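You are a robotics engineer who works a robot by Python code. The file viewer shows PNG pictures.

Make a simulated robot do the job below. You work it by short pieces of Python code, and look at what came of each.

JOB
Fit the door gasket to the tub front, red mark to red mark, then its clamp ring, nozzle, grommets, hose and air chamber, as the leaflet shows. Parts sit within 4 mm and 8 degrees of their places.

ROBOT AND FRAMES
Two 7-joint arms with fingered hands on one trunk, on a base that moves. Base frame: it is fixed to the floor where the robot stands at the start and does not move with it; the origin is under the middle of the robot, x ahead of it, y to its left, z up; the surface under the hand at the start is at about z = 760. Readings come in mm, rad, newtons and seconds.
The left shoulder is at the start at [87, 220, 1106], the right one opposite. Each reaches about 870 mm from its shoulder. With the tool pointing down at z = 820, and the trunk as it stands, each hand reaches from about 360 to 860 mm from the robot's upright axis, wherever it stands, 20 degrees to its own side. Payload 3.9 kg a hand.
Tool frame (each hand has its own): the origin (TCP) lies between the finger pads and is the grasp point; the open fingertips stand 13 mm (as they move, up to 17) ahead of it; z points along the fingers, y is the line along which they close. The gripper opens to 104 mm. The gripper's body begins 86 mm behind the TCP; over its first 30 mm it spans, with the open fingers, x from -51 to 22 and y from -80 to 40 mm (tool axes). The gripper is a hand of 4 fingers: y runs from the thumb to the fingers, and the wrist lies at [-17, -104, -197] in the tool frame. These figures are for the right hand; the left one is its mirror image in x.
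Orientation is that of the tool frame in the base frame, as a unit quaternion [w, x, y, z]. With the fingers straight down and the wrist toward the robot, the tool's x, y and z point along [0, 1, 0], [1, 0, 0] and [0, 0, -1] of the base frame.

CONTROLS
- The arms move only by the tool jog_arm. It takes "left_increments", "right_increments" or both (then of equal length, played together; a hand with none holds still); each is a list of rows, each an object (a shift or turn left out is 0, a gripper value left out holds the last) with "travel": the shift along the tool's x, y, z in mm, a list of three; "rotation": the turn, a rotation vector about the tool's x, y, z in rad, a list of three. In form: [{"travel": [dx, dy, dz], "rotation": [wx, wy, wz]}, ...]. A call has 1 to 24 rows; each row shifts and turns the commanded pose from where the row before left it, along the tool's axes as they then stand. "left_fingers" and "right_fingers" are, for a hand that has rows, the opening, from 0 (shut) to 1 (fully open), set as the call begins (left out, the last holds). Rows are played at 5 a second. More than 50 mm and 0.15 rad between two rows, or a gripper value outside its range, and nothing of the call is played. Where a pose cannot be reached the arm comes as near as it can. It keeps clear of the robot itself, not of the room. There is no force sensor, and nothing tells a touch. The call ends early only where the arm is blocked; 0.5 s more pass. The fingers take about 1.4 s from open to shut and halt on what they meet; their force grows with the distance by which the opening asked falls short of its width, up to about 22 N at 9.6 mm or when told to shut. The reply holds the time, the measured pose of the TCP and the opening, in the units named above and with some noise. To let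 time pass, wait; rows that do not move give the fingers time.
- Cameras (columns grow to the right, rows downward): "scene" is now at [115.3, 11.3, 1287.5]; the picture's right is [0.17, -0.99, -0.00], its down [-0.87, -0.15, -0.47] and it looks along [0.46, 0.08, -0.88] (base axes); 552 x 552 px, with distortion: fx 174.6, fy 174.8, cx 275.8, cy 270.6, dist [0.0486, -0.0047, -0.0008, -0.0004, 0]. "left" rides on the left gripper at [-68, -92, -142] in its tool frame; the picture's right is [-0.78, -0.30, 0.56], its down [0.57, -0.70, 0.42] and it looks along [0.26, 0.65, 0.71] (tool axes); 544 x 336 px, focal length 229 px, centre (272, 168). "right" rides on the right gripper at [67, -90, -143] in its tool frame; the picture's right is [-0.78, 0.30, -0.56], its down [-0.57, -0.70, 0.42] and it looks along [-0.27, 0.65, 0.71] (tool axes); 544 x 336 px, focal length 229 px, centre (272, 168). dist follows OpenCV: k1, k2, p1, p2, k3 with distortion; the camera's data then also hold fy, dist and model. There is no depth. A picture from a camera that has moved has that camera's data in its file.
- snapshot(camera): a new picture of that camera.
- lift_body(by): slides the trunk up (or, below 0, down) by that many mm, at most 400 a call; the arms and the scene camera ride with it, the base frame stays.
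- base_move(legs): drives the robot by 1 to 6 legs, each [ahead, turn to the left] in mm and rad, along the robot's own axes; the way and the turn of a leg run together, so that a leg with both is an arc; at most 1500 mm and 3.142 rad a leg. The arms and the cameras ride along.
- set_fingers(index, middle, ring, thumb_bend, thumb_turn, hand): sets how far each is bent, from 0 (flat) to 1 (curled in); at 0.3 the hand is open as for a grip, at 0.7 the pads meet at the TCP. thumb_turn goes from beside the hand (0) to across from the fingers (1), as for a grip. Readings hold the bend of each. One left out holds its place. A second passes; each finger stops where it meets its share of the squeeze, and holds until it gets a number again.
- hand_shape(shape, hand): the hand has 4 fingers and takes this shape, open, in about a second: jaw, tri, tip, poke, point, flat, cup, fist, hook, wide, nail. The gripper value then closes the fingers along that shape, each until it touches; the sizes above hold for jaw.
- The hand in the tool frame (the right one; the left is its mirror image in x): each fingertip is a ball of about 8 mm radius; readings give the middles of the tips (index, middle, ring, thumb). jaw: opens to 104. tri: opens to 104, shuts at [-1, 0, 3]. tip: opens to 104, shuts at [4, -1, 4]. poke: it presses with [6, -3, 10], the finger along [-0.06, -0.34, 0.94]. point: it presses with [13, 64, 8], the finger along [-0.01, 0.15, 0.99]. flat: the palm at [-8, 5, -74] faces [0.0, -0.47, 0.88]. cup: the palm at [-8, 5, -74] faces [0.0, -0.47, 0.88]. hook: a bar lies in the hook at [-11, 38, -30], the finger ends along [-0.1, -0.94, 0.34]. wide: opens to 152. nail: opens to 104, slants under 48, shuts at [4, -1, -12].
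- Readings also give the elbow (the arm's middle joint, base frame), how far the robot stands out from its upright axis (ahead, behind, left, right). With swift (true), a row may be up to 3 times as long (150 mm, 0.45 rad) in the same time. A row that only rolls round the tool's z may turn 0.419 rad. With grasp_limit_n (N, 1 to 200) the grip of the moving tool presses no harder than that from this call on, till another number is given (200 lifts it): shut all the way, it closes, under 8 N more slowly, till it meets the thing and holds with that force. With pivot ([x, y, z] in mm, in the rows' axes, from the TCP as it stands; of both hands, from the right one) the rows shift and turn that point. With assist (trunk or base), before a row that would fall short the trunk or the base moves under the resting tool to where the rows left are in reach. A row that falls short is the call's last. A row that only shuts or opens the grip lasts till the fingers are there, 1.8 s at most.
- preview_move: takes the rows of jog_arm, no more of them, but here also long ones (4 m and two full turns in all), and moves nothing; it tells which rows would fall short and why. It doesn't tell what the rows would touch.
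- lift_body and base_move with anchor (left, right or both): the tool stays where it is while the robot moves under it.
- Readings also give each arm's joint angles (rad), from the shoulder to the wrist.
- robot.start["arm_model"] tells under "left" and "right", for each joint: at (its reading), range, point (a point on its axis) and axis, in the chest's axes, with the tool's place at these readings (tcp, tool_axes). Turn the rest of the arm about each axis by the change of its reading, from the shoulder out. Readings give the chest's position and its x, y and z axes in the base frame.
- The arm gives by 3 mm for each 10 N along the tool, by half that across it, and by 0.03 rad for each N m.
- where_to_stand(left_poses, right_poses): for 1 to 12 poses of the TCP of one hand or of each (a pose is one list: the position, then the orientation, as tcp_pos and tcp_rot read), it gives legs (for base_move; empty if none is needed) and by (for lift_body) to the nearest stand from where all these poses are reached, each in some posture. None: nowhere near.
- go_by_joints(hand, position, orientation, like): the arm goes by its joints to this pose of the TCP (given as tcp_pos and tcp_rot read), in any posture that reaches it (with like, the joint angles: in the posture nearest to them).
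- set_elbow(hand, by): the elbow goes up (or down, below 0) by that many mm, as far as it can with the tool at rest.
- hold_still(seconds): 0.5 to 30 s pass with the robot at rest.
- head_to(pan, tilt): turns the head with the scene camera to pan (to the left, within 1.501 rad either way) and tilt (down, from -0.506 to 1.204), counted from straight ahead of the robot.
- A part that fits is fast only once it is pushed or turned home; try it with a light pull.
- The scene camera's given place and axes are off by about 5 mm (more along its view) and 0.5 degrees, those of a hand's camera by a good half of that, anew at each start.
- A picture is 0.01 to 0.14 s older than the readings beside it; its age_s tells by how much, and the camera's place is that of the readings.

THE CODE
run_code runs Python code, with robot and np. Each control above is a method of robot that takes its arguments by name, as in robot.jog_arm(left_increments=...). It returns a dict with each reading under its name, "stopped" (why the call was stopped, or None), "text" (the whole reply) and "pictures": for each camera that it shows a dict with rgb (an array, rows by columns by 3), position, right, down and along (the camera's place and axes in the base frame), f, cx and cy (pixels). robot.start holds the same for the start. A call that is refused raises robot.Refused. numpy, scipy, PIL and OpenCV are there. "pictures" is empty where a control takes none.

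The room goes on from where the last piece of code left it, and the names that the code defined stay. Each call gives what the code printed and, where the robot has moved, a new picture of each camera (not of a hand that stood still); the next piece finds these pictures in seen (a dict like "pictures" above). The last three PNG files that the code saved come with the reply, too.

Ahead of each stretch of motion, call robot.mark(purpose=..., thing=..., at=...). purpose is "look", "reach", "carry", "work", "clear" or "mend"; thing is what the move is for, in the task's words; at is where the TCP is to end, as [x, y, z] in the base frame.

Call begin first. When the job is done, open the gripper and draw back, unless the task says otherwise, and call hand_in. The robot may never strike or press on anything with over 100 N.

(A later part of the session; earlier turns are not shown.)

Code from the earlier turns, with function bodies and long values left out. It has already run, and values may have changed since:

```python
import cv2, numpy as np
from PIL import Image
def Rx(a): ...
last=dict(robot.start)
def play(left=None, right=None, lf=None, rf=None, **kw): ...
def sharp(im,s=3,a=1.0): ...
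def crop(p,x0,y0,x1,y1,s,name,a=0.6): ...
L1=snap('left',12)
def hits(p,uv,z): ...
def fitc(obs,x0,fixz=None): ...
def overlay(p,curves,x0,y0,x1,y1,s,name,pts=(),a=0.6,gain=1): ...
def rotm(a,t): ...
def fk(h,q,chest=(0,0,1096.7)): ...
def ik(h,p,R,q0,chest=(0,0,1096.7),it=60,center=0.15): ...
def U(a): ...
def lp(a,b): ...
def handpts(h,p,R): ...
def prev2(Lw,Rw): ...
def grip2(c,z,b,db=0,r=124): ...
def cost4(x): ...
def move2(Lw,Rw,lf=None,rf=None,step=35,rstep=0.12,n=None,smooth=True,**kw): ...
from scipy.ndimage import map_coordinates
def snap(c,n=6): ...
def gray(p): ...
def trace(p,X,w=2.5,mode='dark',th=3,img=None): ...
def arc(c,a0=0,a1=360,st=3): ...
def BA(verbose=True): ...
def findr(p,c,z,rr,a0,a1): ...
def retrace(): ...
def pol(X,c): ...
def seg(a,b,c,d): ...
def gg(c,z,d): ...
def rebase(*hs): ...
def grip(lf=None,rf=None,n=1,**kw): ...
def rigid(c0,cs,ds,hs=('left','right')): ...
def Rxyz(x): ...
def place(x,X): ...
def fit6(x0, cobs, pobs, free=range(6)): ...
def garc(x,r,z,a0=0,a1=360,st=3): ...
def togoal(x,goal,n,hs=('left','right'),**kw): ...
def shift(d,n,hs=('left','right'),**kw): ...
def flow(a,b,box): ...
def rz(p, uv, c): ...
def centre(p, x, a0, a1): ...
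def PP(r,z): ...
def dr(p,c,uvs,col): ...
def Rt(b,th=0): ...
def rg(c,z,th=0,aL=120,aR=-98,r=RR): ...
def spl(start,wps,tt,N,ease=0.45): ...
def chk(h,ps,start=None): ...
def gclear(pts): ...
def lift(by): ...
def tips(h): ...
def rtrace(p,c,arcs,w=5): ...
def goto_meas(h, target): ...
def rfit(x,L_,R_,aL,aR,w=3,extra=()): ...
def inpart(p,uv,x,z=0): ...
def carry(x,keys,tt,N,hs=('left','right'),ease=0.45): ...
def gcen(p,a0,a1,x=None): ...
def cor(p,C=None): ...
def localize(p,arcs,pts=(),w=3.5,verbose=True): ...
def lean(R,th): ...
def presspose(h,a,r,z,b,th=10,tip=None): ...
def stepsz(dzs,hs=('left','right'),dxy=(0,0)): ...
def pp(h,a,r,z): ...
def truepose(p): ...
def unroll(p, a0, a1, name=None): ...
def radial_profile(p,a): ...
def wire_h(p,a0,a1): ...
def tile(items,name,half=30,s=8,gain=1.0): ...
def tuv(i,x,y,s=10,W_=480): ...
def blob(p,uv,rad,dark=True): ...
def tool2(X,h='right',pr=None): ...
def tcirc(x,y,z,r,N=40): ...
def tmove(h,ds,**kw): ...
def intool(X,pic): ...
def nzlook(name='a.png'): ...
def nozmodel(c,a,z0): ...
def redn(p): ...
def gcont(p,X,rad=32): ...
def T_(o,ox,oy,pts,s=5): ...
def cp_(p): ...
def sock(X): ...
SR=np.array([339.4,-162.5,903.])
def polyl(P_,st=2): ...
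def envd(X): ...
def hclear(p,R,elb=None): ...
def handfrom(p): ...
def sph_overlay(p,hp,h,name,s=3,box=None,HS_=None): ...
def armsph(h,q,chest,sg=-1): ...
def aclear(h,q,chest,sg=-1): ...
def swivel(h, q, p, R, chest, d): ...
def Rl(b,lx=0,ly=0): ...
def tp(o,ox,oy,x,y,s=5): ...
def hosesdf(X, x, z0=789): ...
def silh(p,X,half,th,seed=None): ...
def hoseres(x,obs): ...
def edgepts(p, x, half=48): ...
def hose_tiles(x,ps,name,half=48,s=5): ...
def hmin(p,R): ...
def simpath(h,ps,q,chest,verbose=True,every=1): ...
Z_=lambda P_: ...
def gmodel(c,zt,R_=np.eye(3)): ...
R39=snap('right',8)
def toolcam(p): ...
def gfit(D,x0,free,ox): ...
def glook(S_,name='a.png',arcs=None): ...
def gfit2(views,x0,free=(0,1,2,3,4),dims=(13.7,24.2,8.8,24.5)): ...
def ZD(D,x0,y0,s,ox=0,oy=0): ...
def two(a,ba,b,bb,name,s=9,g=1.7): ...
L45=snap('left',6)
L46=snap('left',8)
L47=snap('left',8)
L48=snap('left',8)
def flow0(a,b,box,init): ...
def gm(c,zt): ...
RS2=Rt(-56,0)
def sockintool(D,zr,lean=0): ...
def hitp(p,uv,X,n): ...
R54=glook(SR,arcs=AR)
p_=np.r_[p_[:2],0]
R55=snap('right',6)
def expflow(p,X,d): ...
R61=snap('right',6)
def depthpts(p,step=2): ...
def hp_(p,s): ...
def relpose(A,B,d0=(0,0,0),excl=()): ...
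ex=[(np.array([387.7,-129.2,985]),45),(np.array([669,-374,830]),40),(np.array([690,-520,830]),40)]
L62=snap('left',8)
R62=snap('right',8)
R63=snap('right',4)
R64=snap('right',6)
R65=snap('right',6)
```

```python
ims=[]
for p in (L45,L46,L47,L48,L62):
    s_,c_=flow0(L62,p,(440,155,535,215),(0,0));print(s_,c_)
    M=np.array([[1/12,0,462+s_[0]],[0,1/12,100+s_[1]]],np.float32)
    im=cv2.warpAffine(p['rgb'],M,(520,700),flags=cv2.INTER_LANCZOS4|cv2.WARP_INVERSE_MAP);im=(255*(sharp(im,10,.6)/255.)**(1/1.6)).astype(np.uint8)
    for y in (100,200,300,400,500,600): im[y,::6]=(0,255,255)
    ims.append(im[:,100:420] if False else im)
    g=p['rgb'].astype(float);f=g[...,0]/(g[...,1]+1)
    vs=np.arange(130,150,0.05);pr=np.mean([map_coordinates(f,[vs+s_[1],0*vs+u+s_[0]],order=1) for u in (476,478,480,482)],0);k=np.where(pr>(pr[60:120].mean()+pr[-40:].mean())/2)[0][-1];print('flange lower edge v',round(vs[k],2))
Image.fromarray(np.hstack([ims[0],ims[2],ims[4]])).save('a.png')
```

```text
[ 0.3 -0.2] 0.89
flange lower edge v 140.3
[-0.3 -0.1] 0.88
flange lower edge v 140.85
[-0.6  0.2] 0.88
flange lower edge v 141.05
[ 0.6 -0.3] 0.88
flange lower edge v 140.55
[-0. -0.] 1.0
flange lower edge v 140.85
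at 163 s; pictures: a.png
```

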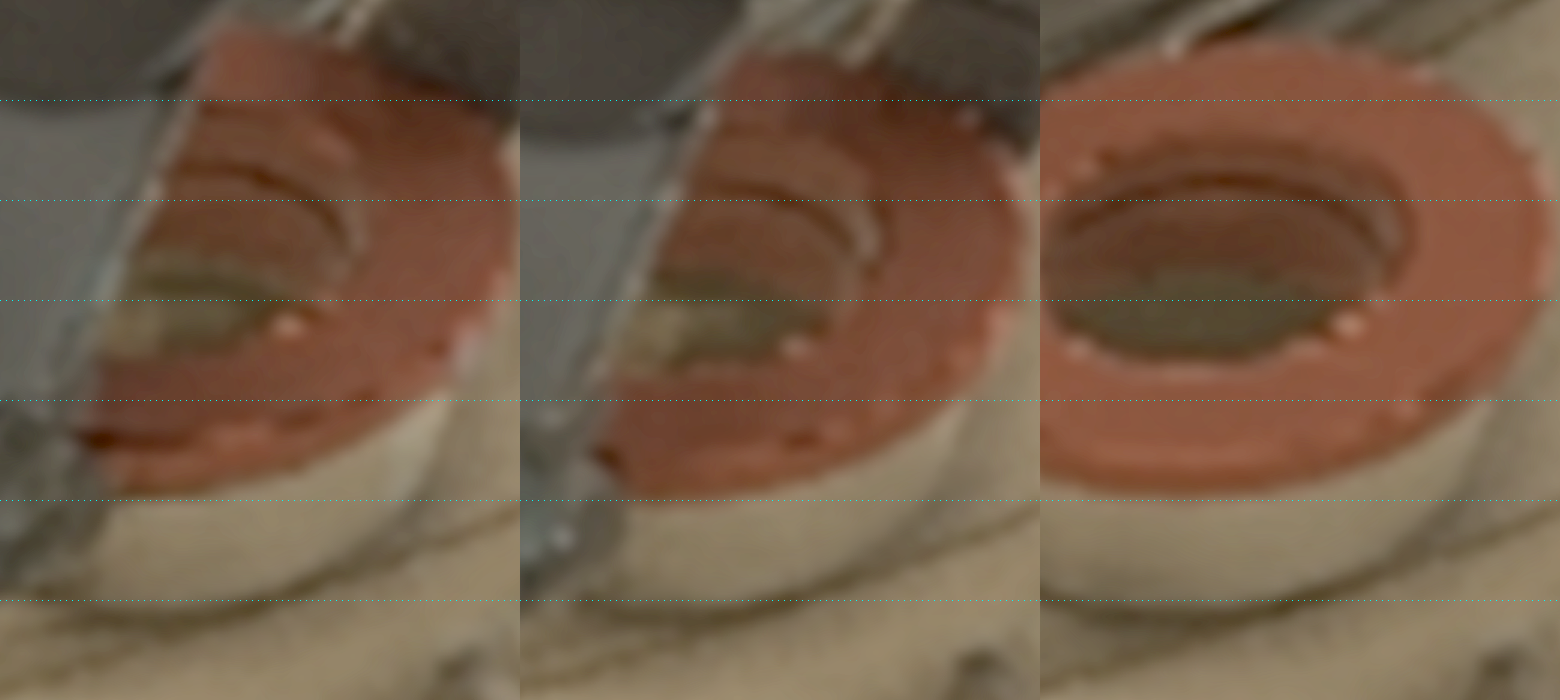

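```python
crop(L1,280,135,375,225,12,'a.png',0.8)
crop(R39,300,0,520,165,6,'b.png',0.8)
crop(L62,150,230,290,336,8,'c.png',0.8)
```

```text
at 163 s; pictures: a.png, b.png, c.png
```

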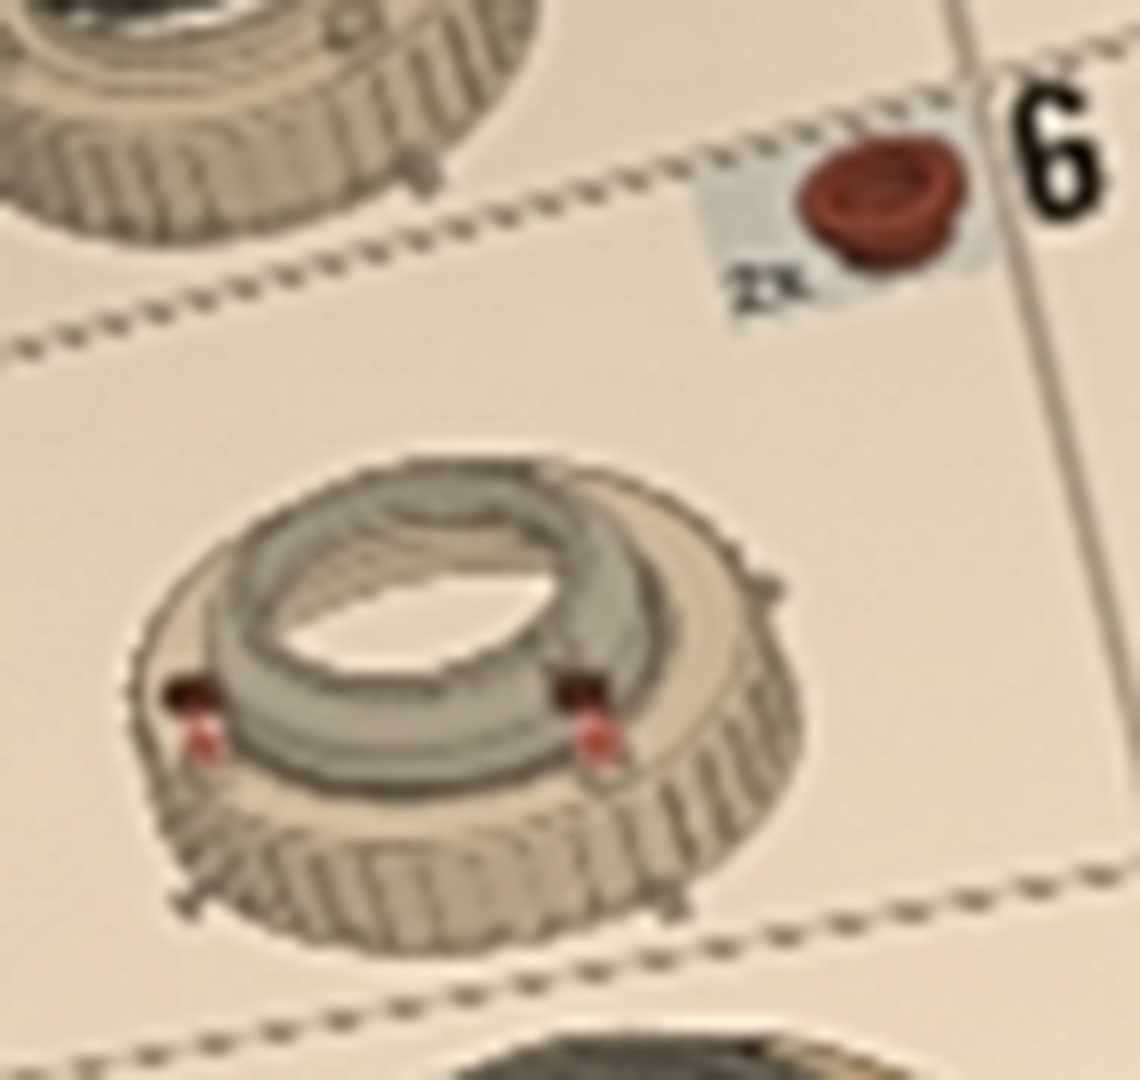

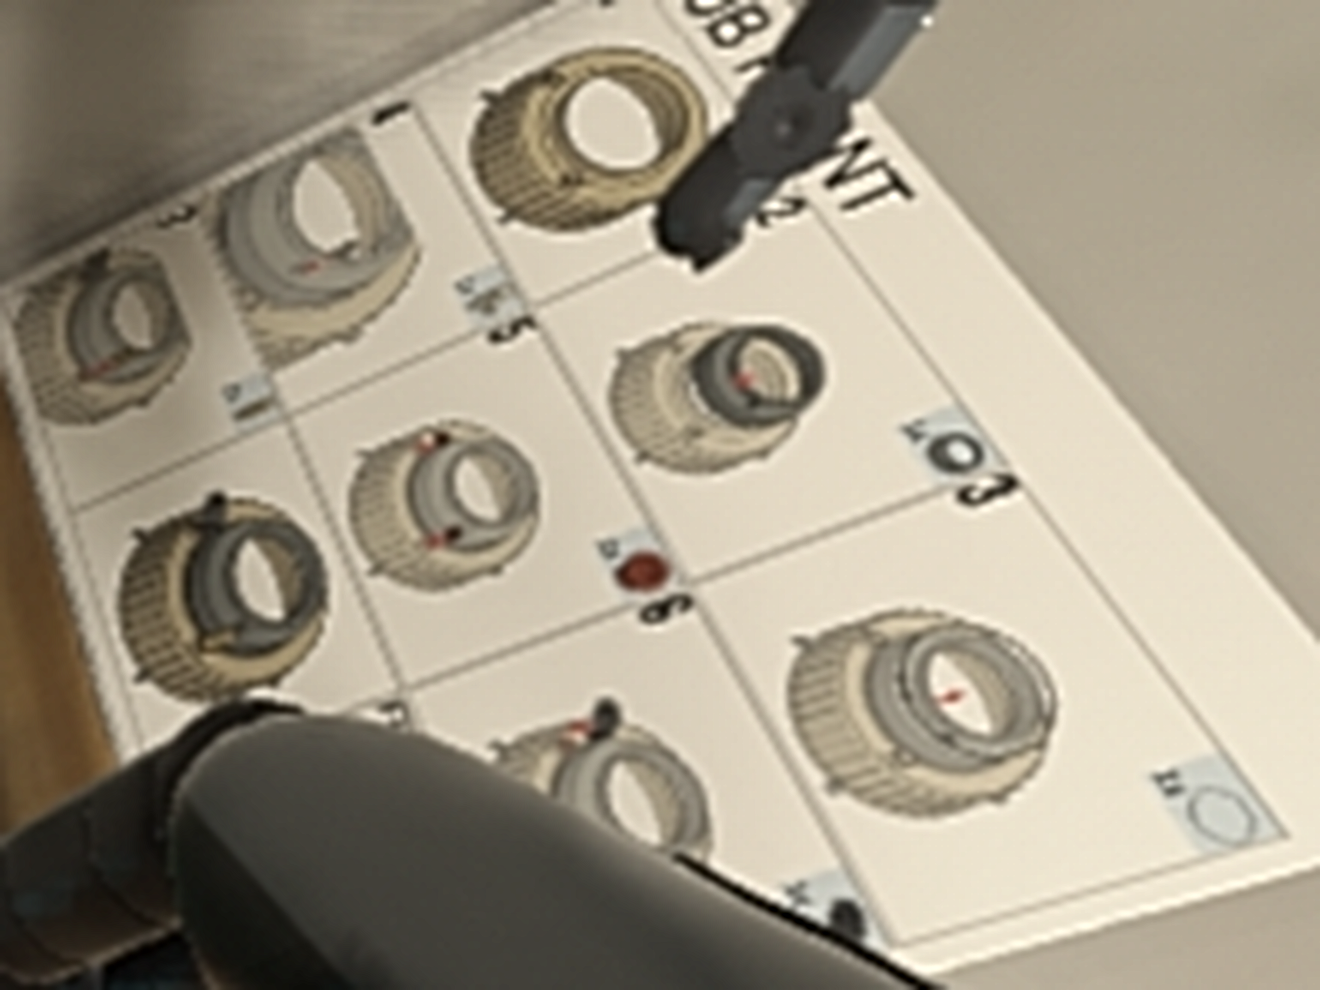

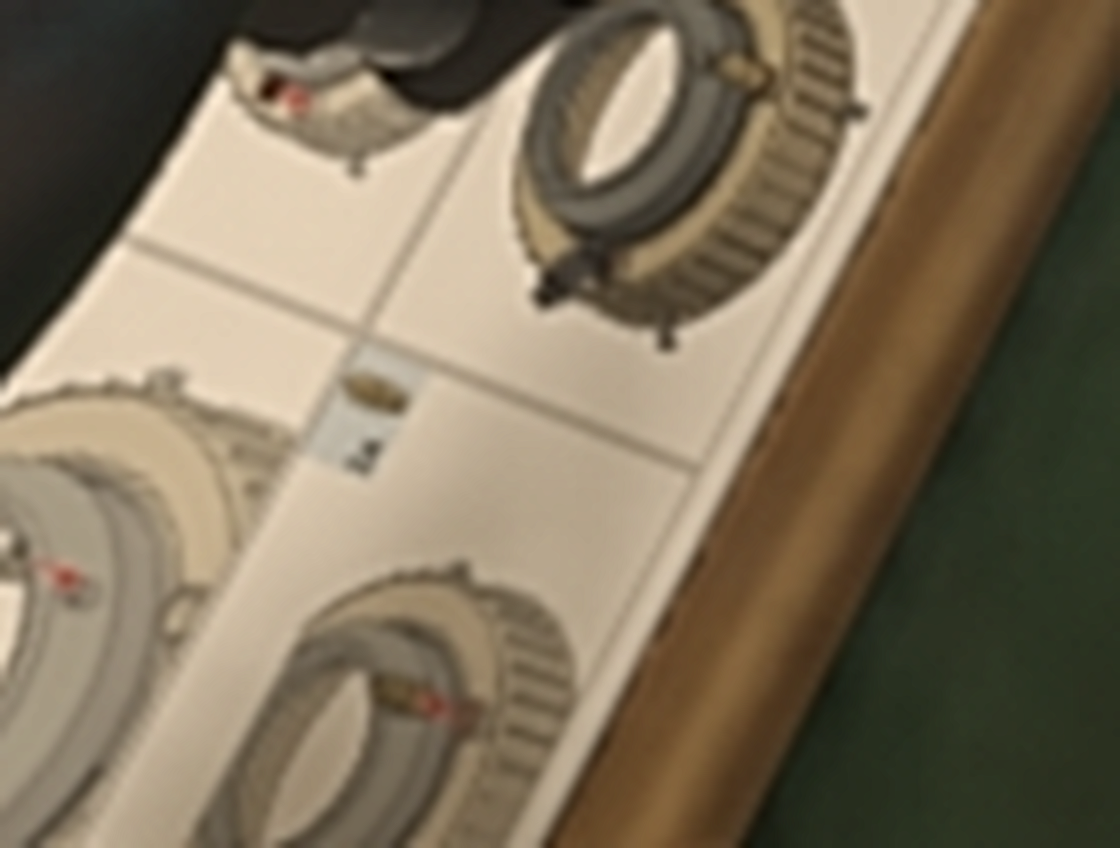

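```python
robot.mark(purpose='work',thing='press the grommet home from above',at=[float(SR[0]),float(SR[1]),920])
play(right=[(p_+[0,0,z],RS2) for z in (910.5,909)])
pt_=p_+RS2@np.array([-0.3,-3.0,0])
play(right=[(p_+[0,0,909],RS2),(p_+[0,0,914],RS2),(p_*.5+pt_*.5+[0,0,923],RS2),(pt_+[0,0,927],RS2)],rf=0.48,grasp_limit_n=200)
play(right=[(pt_+[0,0,z],RS2) for z in (927,927,926,924)],rf=0.16)
R66=snap('right',6);print(last['right_fingertips'],tips('right'))
play(right=[(pt_+[0,0,z],RS2) for z in (921,918,915,913,913)])
R67=snap('right',6);print(last['right_fingertips'],tips('right'))
print('cmd -11',relpose(R66,R67,(0,0,-6),ex).tolist())
two(R66,(205,180),R67,(205,180),'b.png')
```

```text
right [ 342.7 -164.5  911.1] err [-2.6 -1.2  2.1] rot err deg [-0.1 -0.   0.1] w 39.0 q [-0.12, 0.55, -1.01, 2.01, -0.4, -1.76, 1.99] elb [46.6, -352.5, 1133.8]
right [ 340.1 -159.5  930.3] err [-3.3  1.5  3.3] rot err deg [-0.1 -0.   0.1] w 49.9 q [-0.11, 0.55, -1.02, 2.07, -0.4, -1.82, 1.97] elb [51.1, -351.2, 1131.8]
right [ 340.4 -160.4  926.2] err [-3.   0.6  2.2] rot err deg [-0.1 -0.   0.1] w 16.3 q [-0.11, 0.55, -1.02, 2.06, -0.4, -1.81, 1.97] elb [51.1, -351.2, 1131.8]
[[8.5, 15.7, 4.0], [-11.0, 16.1, 3.8], [-30.2, -7.1, -53.4], [-1.0, -17.2, 2.4]] [[ 356.2 -168.6  922.2]
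 [ 340.3 -179.9  922.4]
 [ 311.4 -171.3  979.6]
 [ 329.9 -146.7  923.8]]
right [ 341.2 -159.8  925.3] err [-2.2  1.2 12.3] rot err deg [ 0.6 -0.4  0.2] w 16.9 q [-0.12, 0.55, -1.01, 2.06, -0.4, -1.79, 1.98] elb [48.7, -351.0, 1134.1]
[[8.5, 15.7, 4.0], [-11.2, 16.6, 3.8], [-30.2, -7.1, -53.4], [-1.0, -17.2, 2.4]] [[ 357.1 -168.   921.3]
 [ 341.3 -179.8  921.3]
 [ 311.8 -171.5  978.4]
 [ 330.7 -146.1  923. ]]
cmd -11 [0.38, 0.67, -0.68, 0.46, -0.45, -0.08]
at 169 s; pictures: scene, right, b.png
```

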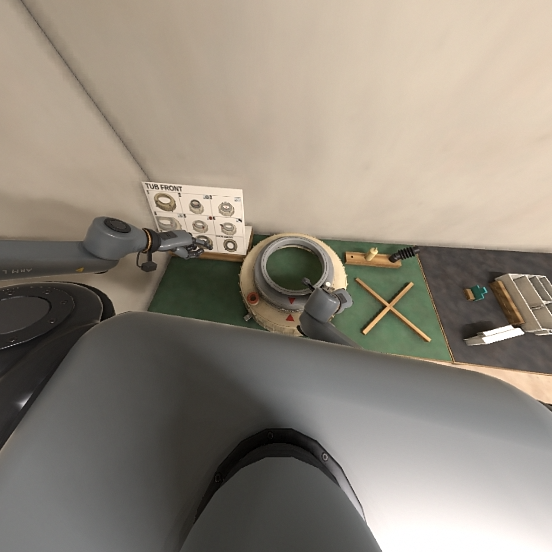

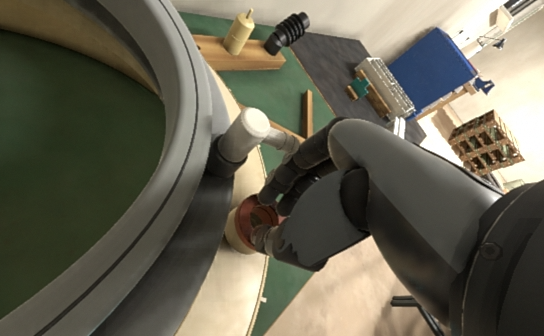

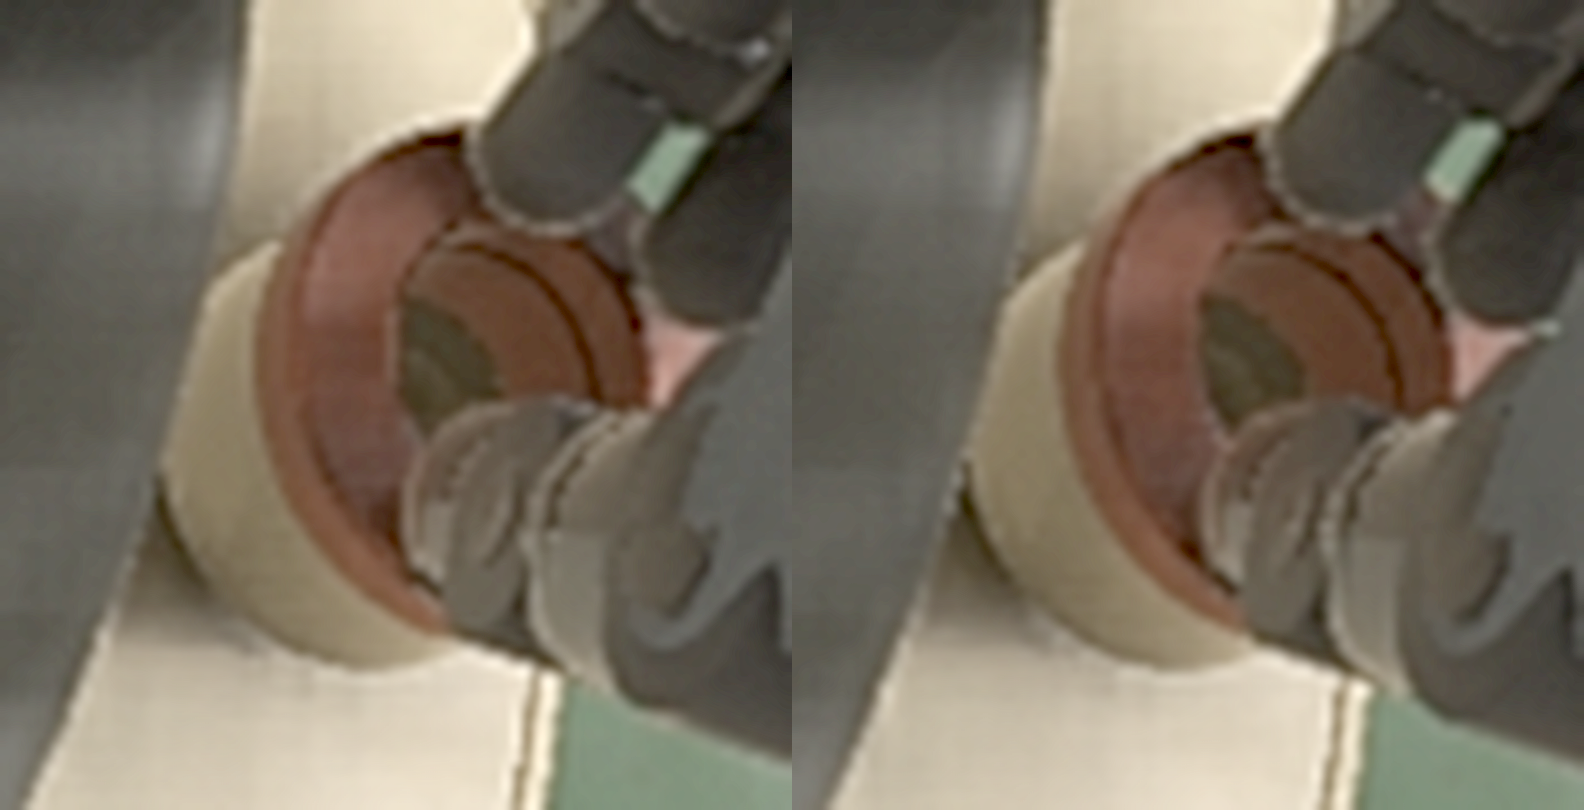

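```python
robot.mark(purpose='work',thing='light test pull on the grommet',at=[float(SR[0]),float(SR[1]),914])
play(right=[(pt_+[0,0,z],RS2) for z in (918,923,926.5)])
play(right=[(pt_+[0,0,927],RS2),(pt_*.5+p_*.5+[0,0,925],RS2),(p_+[0,0,918],RS2),(p_+[0,0,911],RS2),(p_+[0,0,909.3],RS2)],rf=0.47)
grip(rf=0,n=1,grasp_limit_n=3)
R68=snap('right',6)
play(right=[(p_+[0,0,z],RS2) for z in (910.5,912,913)])
R69=snap('right',6);print(last['right_fingertips'])
print(relpose(R55,R68,(0,0,0),ex).tolist(),relpose(R55,R69,(0,0,3),ex).tolist(),'in hand',flow(R68,R69,(256,198,285,236)))
two(R68,(212,180),R69,(212,180),'b.png')
```

```text
right [ 339.8 -161.1  928. ] err [-3.6 -0.1  1.5] rot err deg [-0.   0.1  0.1] w 17.9 q [-0.12, 0.55, -1.01, 2.06, -0.41, -1.81, 1.96] elb [48.7, -351.0, 1134.1]
right [ 341.8 -163.6  910.5] err [-3.5 -0.3  1.2] rot err deg [-0.1  0.2  0.1] w 47.9 q [-0.11, 0.55, -1.02, 2.01, -0.4, -1.77, 1.99] elb [50.8, -355.0, 1135.5]
right [ 342.4 -163.2  910.6] err [-2.9  0.1  1.3] rot err deg [-0.   0.1  0.1] w 40.8 q [-0.11, 0.55, -1.02, 2.01, -0.4, -1.77, 1.99] elb [50.8, -355.0, 1135.5]
[[8.6, 27.0, 3.8], [-10.7, 28.3, 3.6], [-29.3, -6.7, -57.3], [-0.8, -31.2, 2.2]] [0.55, 0.55, 0.98, 0.54, 1.0]
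right [ 342.7 -164.   914.5] err [-2.6 -0.7  1.5] rot err deg [0.1 0.1 0.1] w 39.6 q [-0.11, 0.55, -1.02, 2.03, -0.39, -1.77, 1.99] elb [51.4, -354.5, 1135.6]
[[8.6, 27.0, 3.8], [-10.8, 27.6, 3.9], [-29.6, -5.7, -60.4], [0.1, -32.0, 2.7]]
[0.31, 0.54, 0.07, 0.07, -0.05, 0.05] [0.1, 0.13, 3.46, 0.06, -0.03, -0.09] in hand ([-0.9700000286102295, 0.5099999904632568], 0.93)
at 174 s; pictures: scene, right, b.png
```

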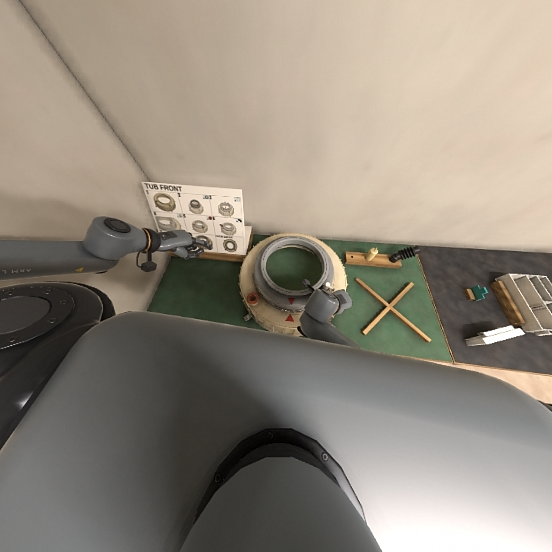

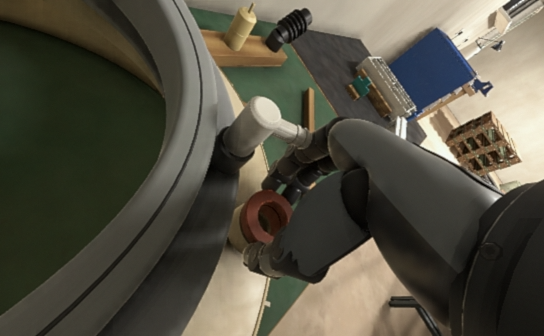

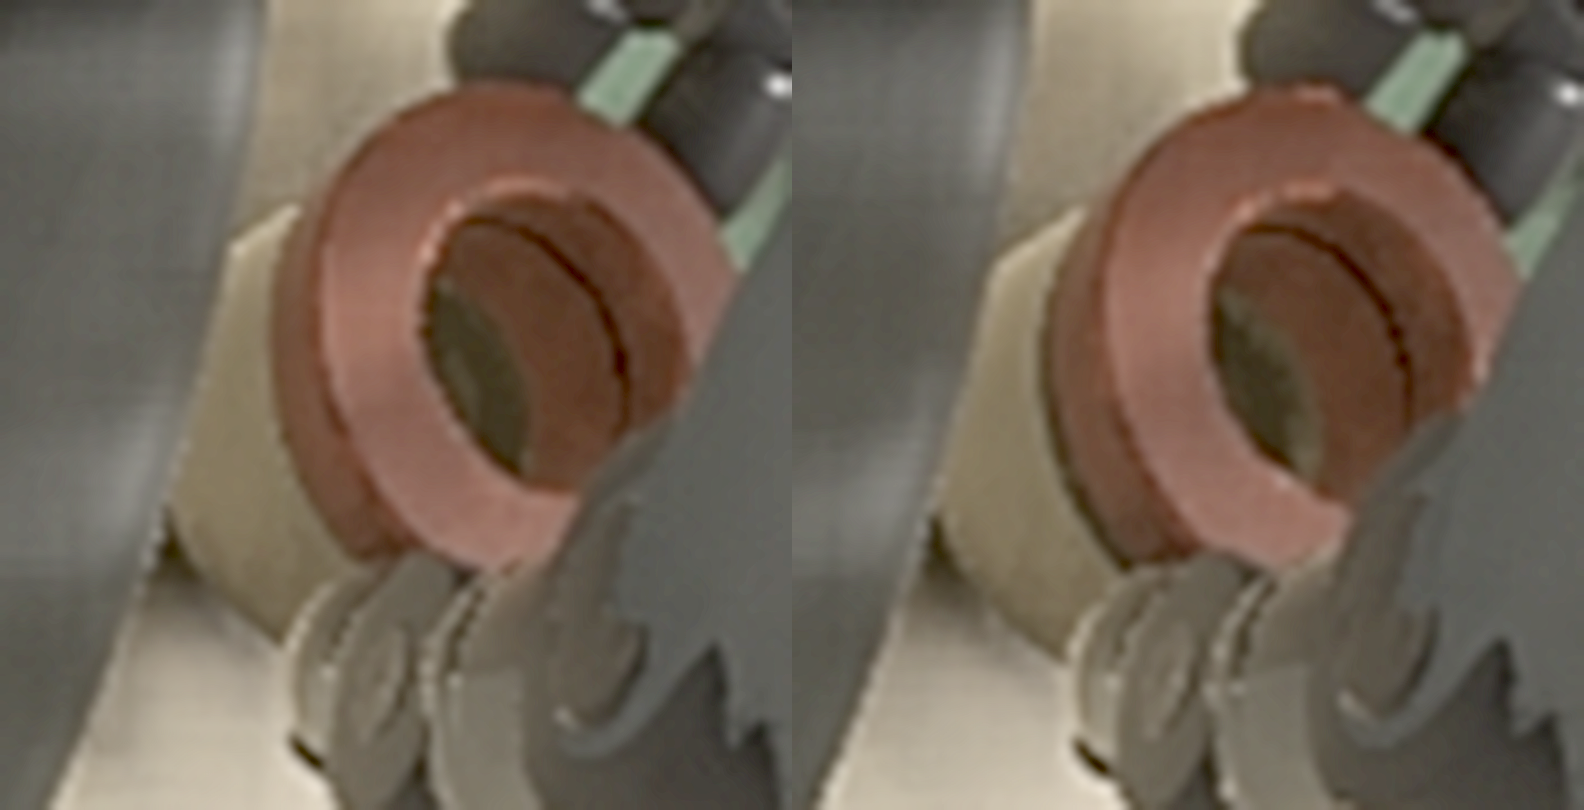

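```python
robot.mark(purpose='mend',thing='press the grommet home from above',at=[float(SR[0]),float(SR[1]),924])
play(right=[(p_+[0,0,z],RS2) for z in (918,918,913,910)])
play(right=[(p_+[0,0,910],RS2),(p_+[0,0,915],RS2),(p_*.5+pt_*.5+[0,0,924],RS2),(pt_+[0,0,929],RS2)],rf=0.48,grasp_limit_n=200)
play(right=[(pt_+[0,0,z],RS2) for z in (929,929,928,927)],rf=0.16)
R70=snap('right',6)
play(right=[(pt_+[0,0,z],RS2) for z in (924.5,922)]);R71=snap('right',6)
play(right=[(pt_+[0,0,z],RS2) for z in (918,914,911,908.5,908.5,908.5)])
R72=snap('right',6);print(last['right_fingertips'])
for nm,p,c in (('70',R70,927),('71',R71,922),('72',R72,908.5)): print(nm,c-924,relpose(R66,p,(0,0,max(c-924,0)),ex).tolist())
two(R70,(205,180),R72,(205,180),'b.png')
```

```text
right [ 342.3 -163.6  912.2] err [-3.  -0.3  2.2] rot err deg [-0.   0.1  0.1] w 39.6 q [-0.11, 0.55, -1.02, 2.02, -0.4, -1.77, 1.99] elb [49.1, -354.8, 1129.2]
right [ 339.6 -160.4  928.9] err [-3.8  0.6 -0.1] rot err deg [-0.   0.1  0.1] w 49.7 q [-0.11, 0.56, -1.02, 2.07, -0.4, -1.82, 1.97] elb [50.9, -354.4, 1131.9]
right [ 341.1 -160.8  928.1] err [-2.3  0.2  1.1] rot err deg [-0.   0.1  0.1] w 15.8 q [-0.11, 0.55, -1.02, 2.07, -0.4, -1.82, 1.97] elb [50.7, -353.6, 1132.6]
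right [ 340.2 -160.7  925.8] err [-3.2  0.3  3.8] rot err deg [ 0.1 -0.1  0.1] w 15.9 q [-0.11, 0.55, -1.02, 2.06, -0.4, -1.8, 1.98] elb [53.3, -354.0, 1133.5]
right [ 341.4 -159.2  927.1] err [-2.   1.8 18.6] rot err deg [ 0.3 -0.7 -0.2] w 15.7 q [-0.11, 0.55, -1.01, 2.05, -0.4, -1.79, 1.98] elb [53.5, -350.2, 1132.0]
[[7.8, 15.6, 4.1], [-11.2, 16.0, 4.0], [-30.7, -6.5, -53.6], [-1.6, -17.4, 2.5]]
70 3 [-0.15, 0.16, 3.04, 0.05, -0.05, -0.12]
71 -2 [0.56, 0.42, -0.19, 0.19, -0.16, -0.04]
72 -15.5 [0.74, 0.82, -0.58, 0.4, -0.66, -0.17]
at 182 s; pictures: scene, right, b.png
```

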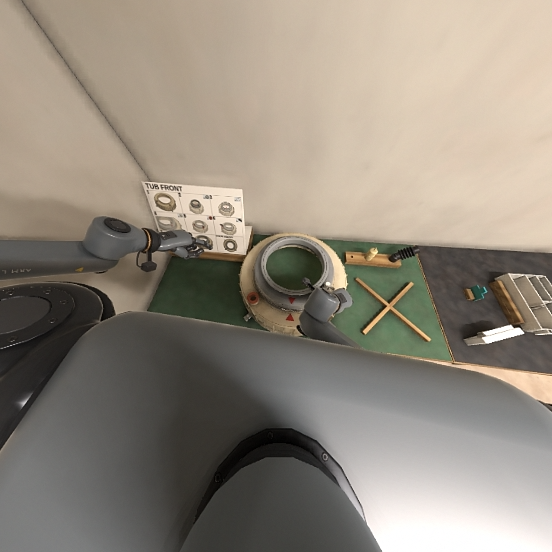

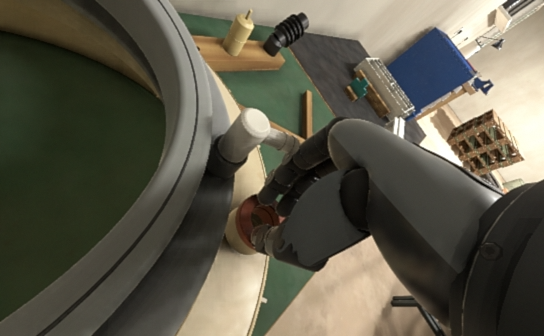

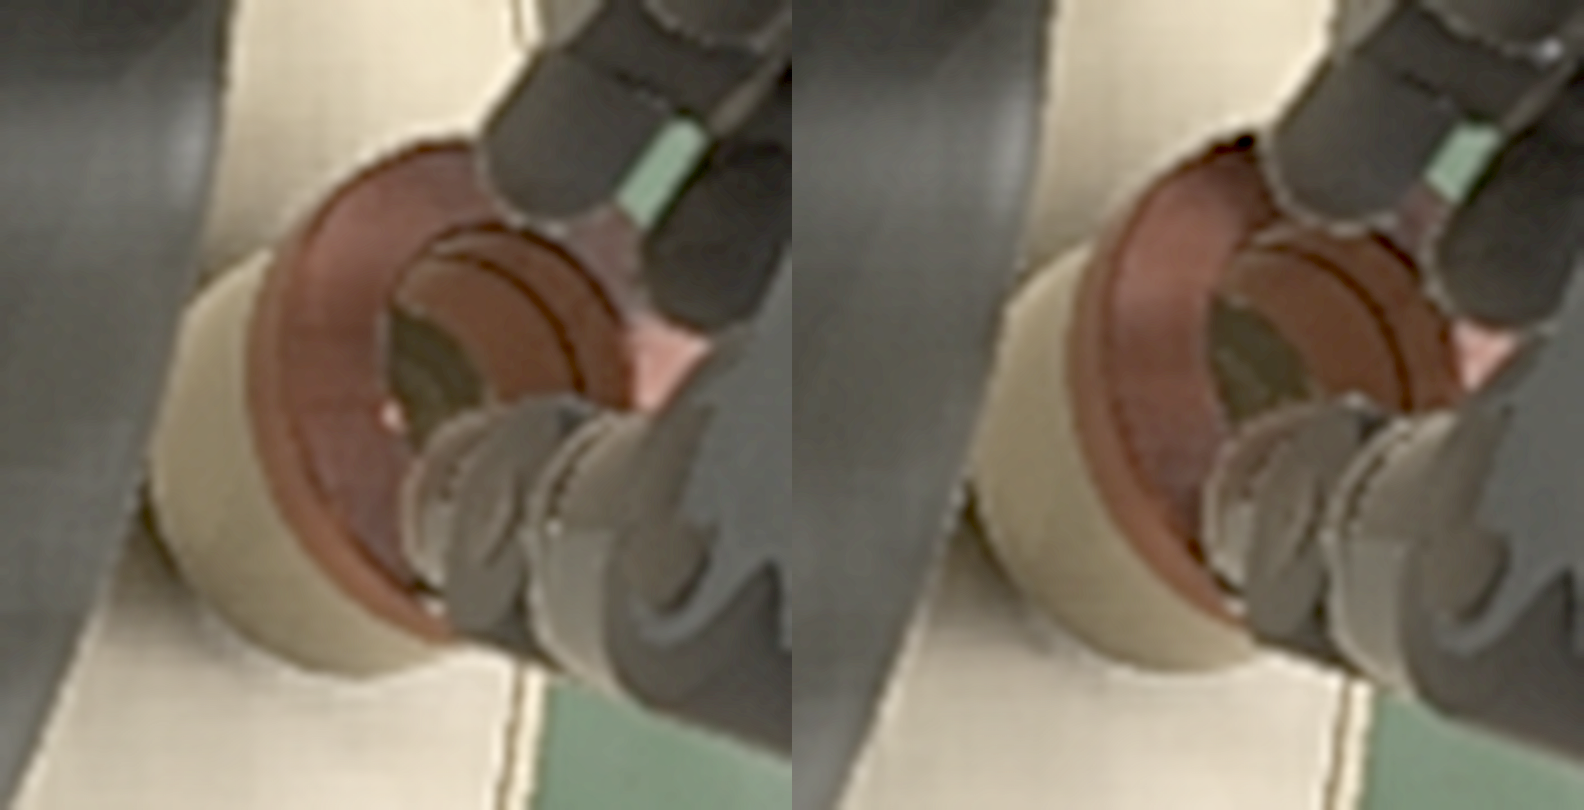

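```python
robot.mark(purpose='work',thing='light test pull on the grommet',at=[float(SR[0]),float(SR[1]),915])
play(right=[(pt_+[0,0,z],RS2) for z in (915,922,926.5)])
pq=p_+RS2@np.array([0,-1.0,0])
play(right=[(pt_+[0,0,927],RS2),(pt_*.5+pq*.5+[0,0,925],RS2),(pq+[0,0,918],RS2),(pq+[0,0,912],RS2),(pq+[0,0,910.8],RS2)],rf=0.47)
R73=snap('right',6)
grip(rf=0,n=1,grasp_limit_n=1)
R74=snap('right',6)
play(right=[(pq+[0,0,z],RS2) for z in (912,913.5,915)])
R75=snap('right',6);print(last['right_fingertips'])
print([relpose(R55,p,(0,0,d),ex).tolist() for p,d in ((R73,1.5),(R74,1.5),(R75,5.5))],'in hand',flow(R73,R74,(256,198,285,236)),flow(R74,R75,(256,198,285,236)))
two(R73,(212,180),R74,(212,180),'a.png');two(R74,(212,180),R75,(212,180),'b.png')
```

```text
right [ 341.3 -161.1  928.9] err [-2.1 -0.1  2.4] rot err deg [-0.   0.1  0.1] w 13.9 q [-0.12, 0.55, -1.01, 2.06, -0.4, -1.81, 1.96] elb [53.5, -350.2, 1132.0]
right [ 340.7 -162.8  913.2] err [-4.1 -0.3  2.4] rot err deg [-0.   0.1  0.1] w 46.8 q [-0.11, 0.55, -1.02, 2.02, -0.39, -1.77, 2.0] elb [51.6, -351.8, 1132.6]
right [ 340.7 -162.8  913.4] err [-4.1 -0.3  2.6] rot err deg [-0.   0.1  0.1] w 40.6 q [-0.11, 0.55, -1.02, 2.02, -0.4, -1.77, 2.0] elb [51.6, -351.8, 1132.6]
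[[8.9, 28.7, 3.6], [-11.0, 28.9, 4.3], [-29.7, -7.3, -55.0], [-0.3, -30.8, 3.1]] [0.53, 0.54, 0.96, 0.55, 1.0]
right [ 342.  -162.2  916.5] err [-2.8  0.3  1.5] rot err deg [0.1 0.1 0.1] w 40.6 q [-0.11, 0.55, -1.02, 2.03, -0.39, -1.78, 1.99] elb [51.6, -351.8, 1132.6]
[[8.9, 28.7, 3.6], [-11.0, 28.9, 4.3], [-29.7, -7.3, -55.0], [-0.3, -30.8, 3.1]]
[[-0.89, 0.91, 1.5, 0.01, 0.04, -0.01], [-0.55, 0.7, 1.48, 0.02, -0.02, 0.01], [0.12, 1.44, 4.89, 0.03, -0.02, -0.02]] in hand ([0.1599999964237213, 0.3799999952316284], 0.96) ([-0.33000001311302185, -0.0], 0.9)
at 187 s; pictures: scene, right, a.png, b.png
```

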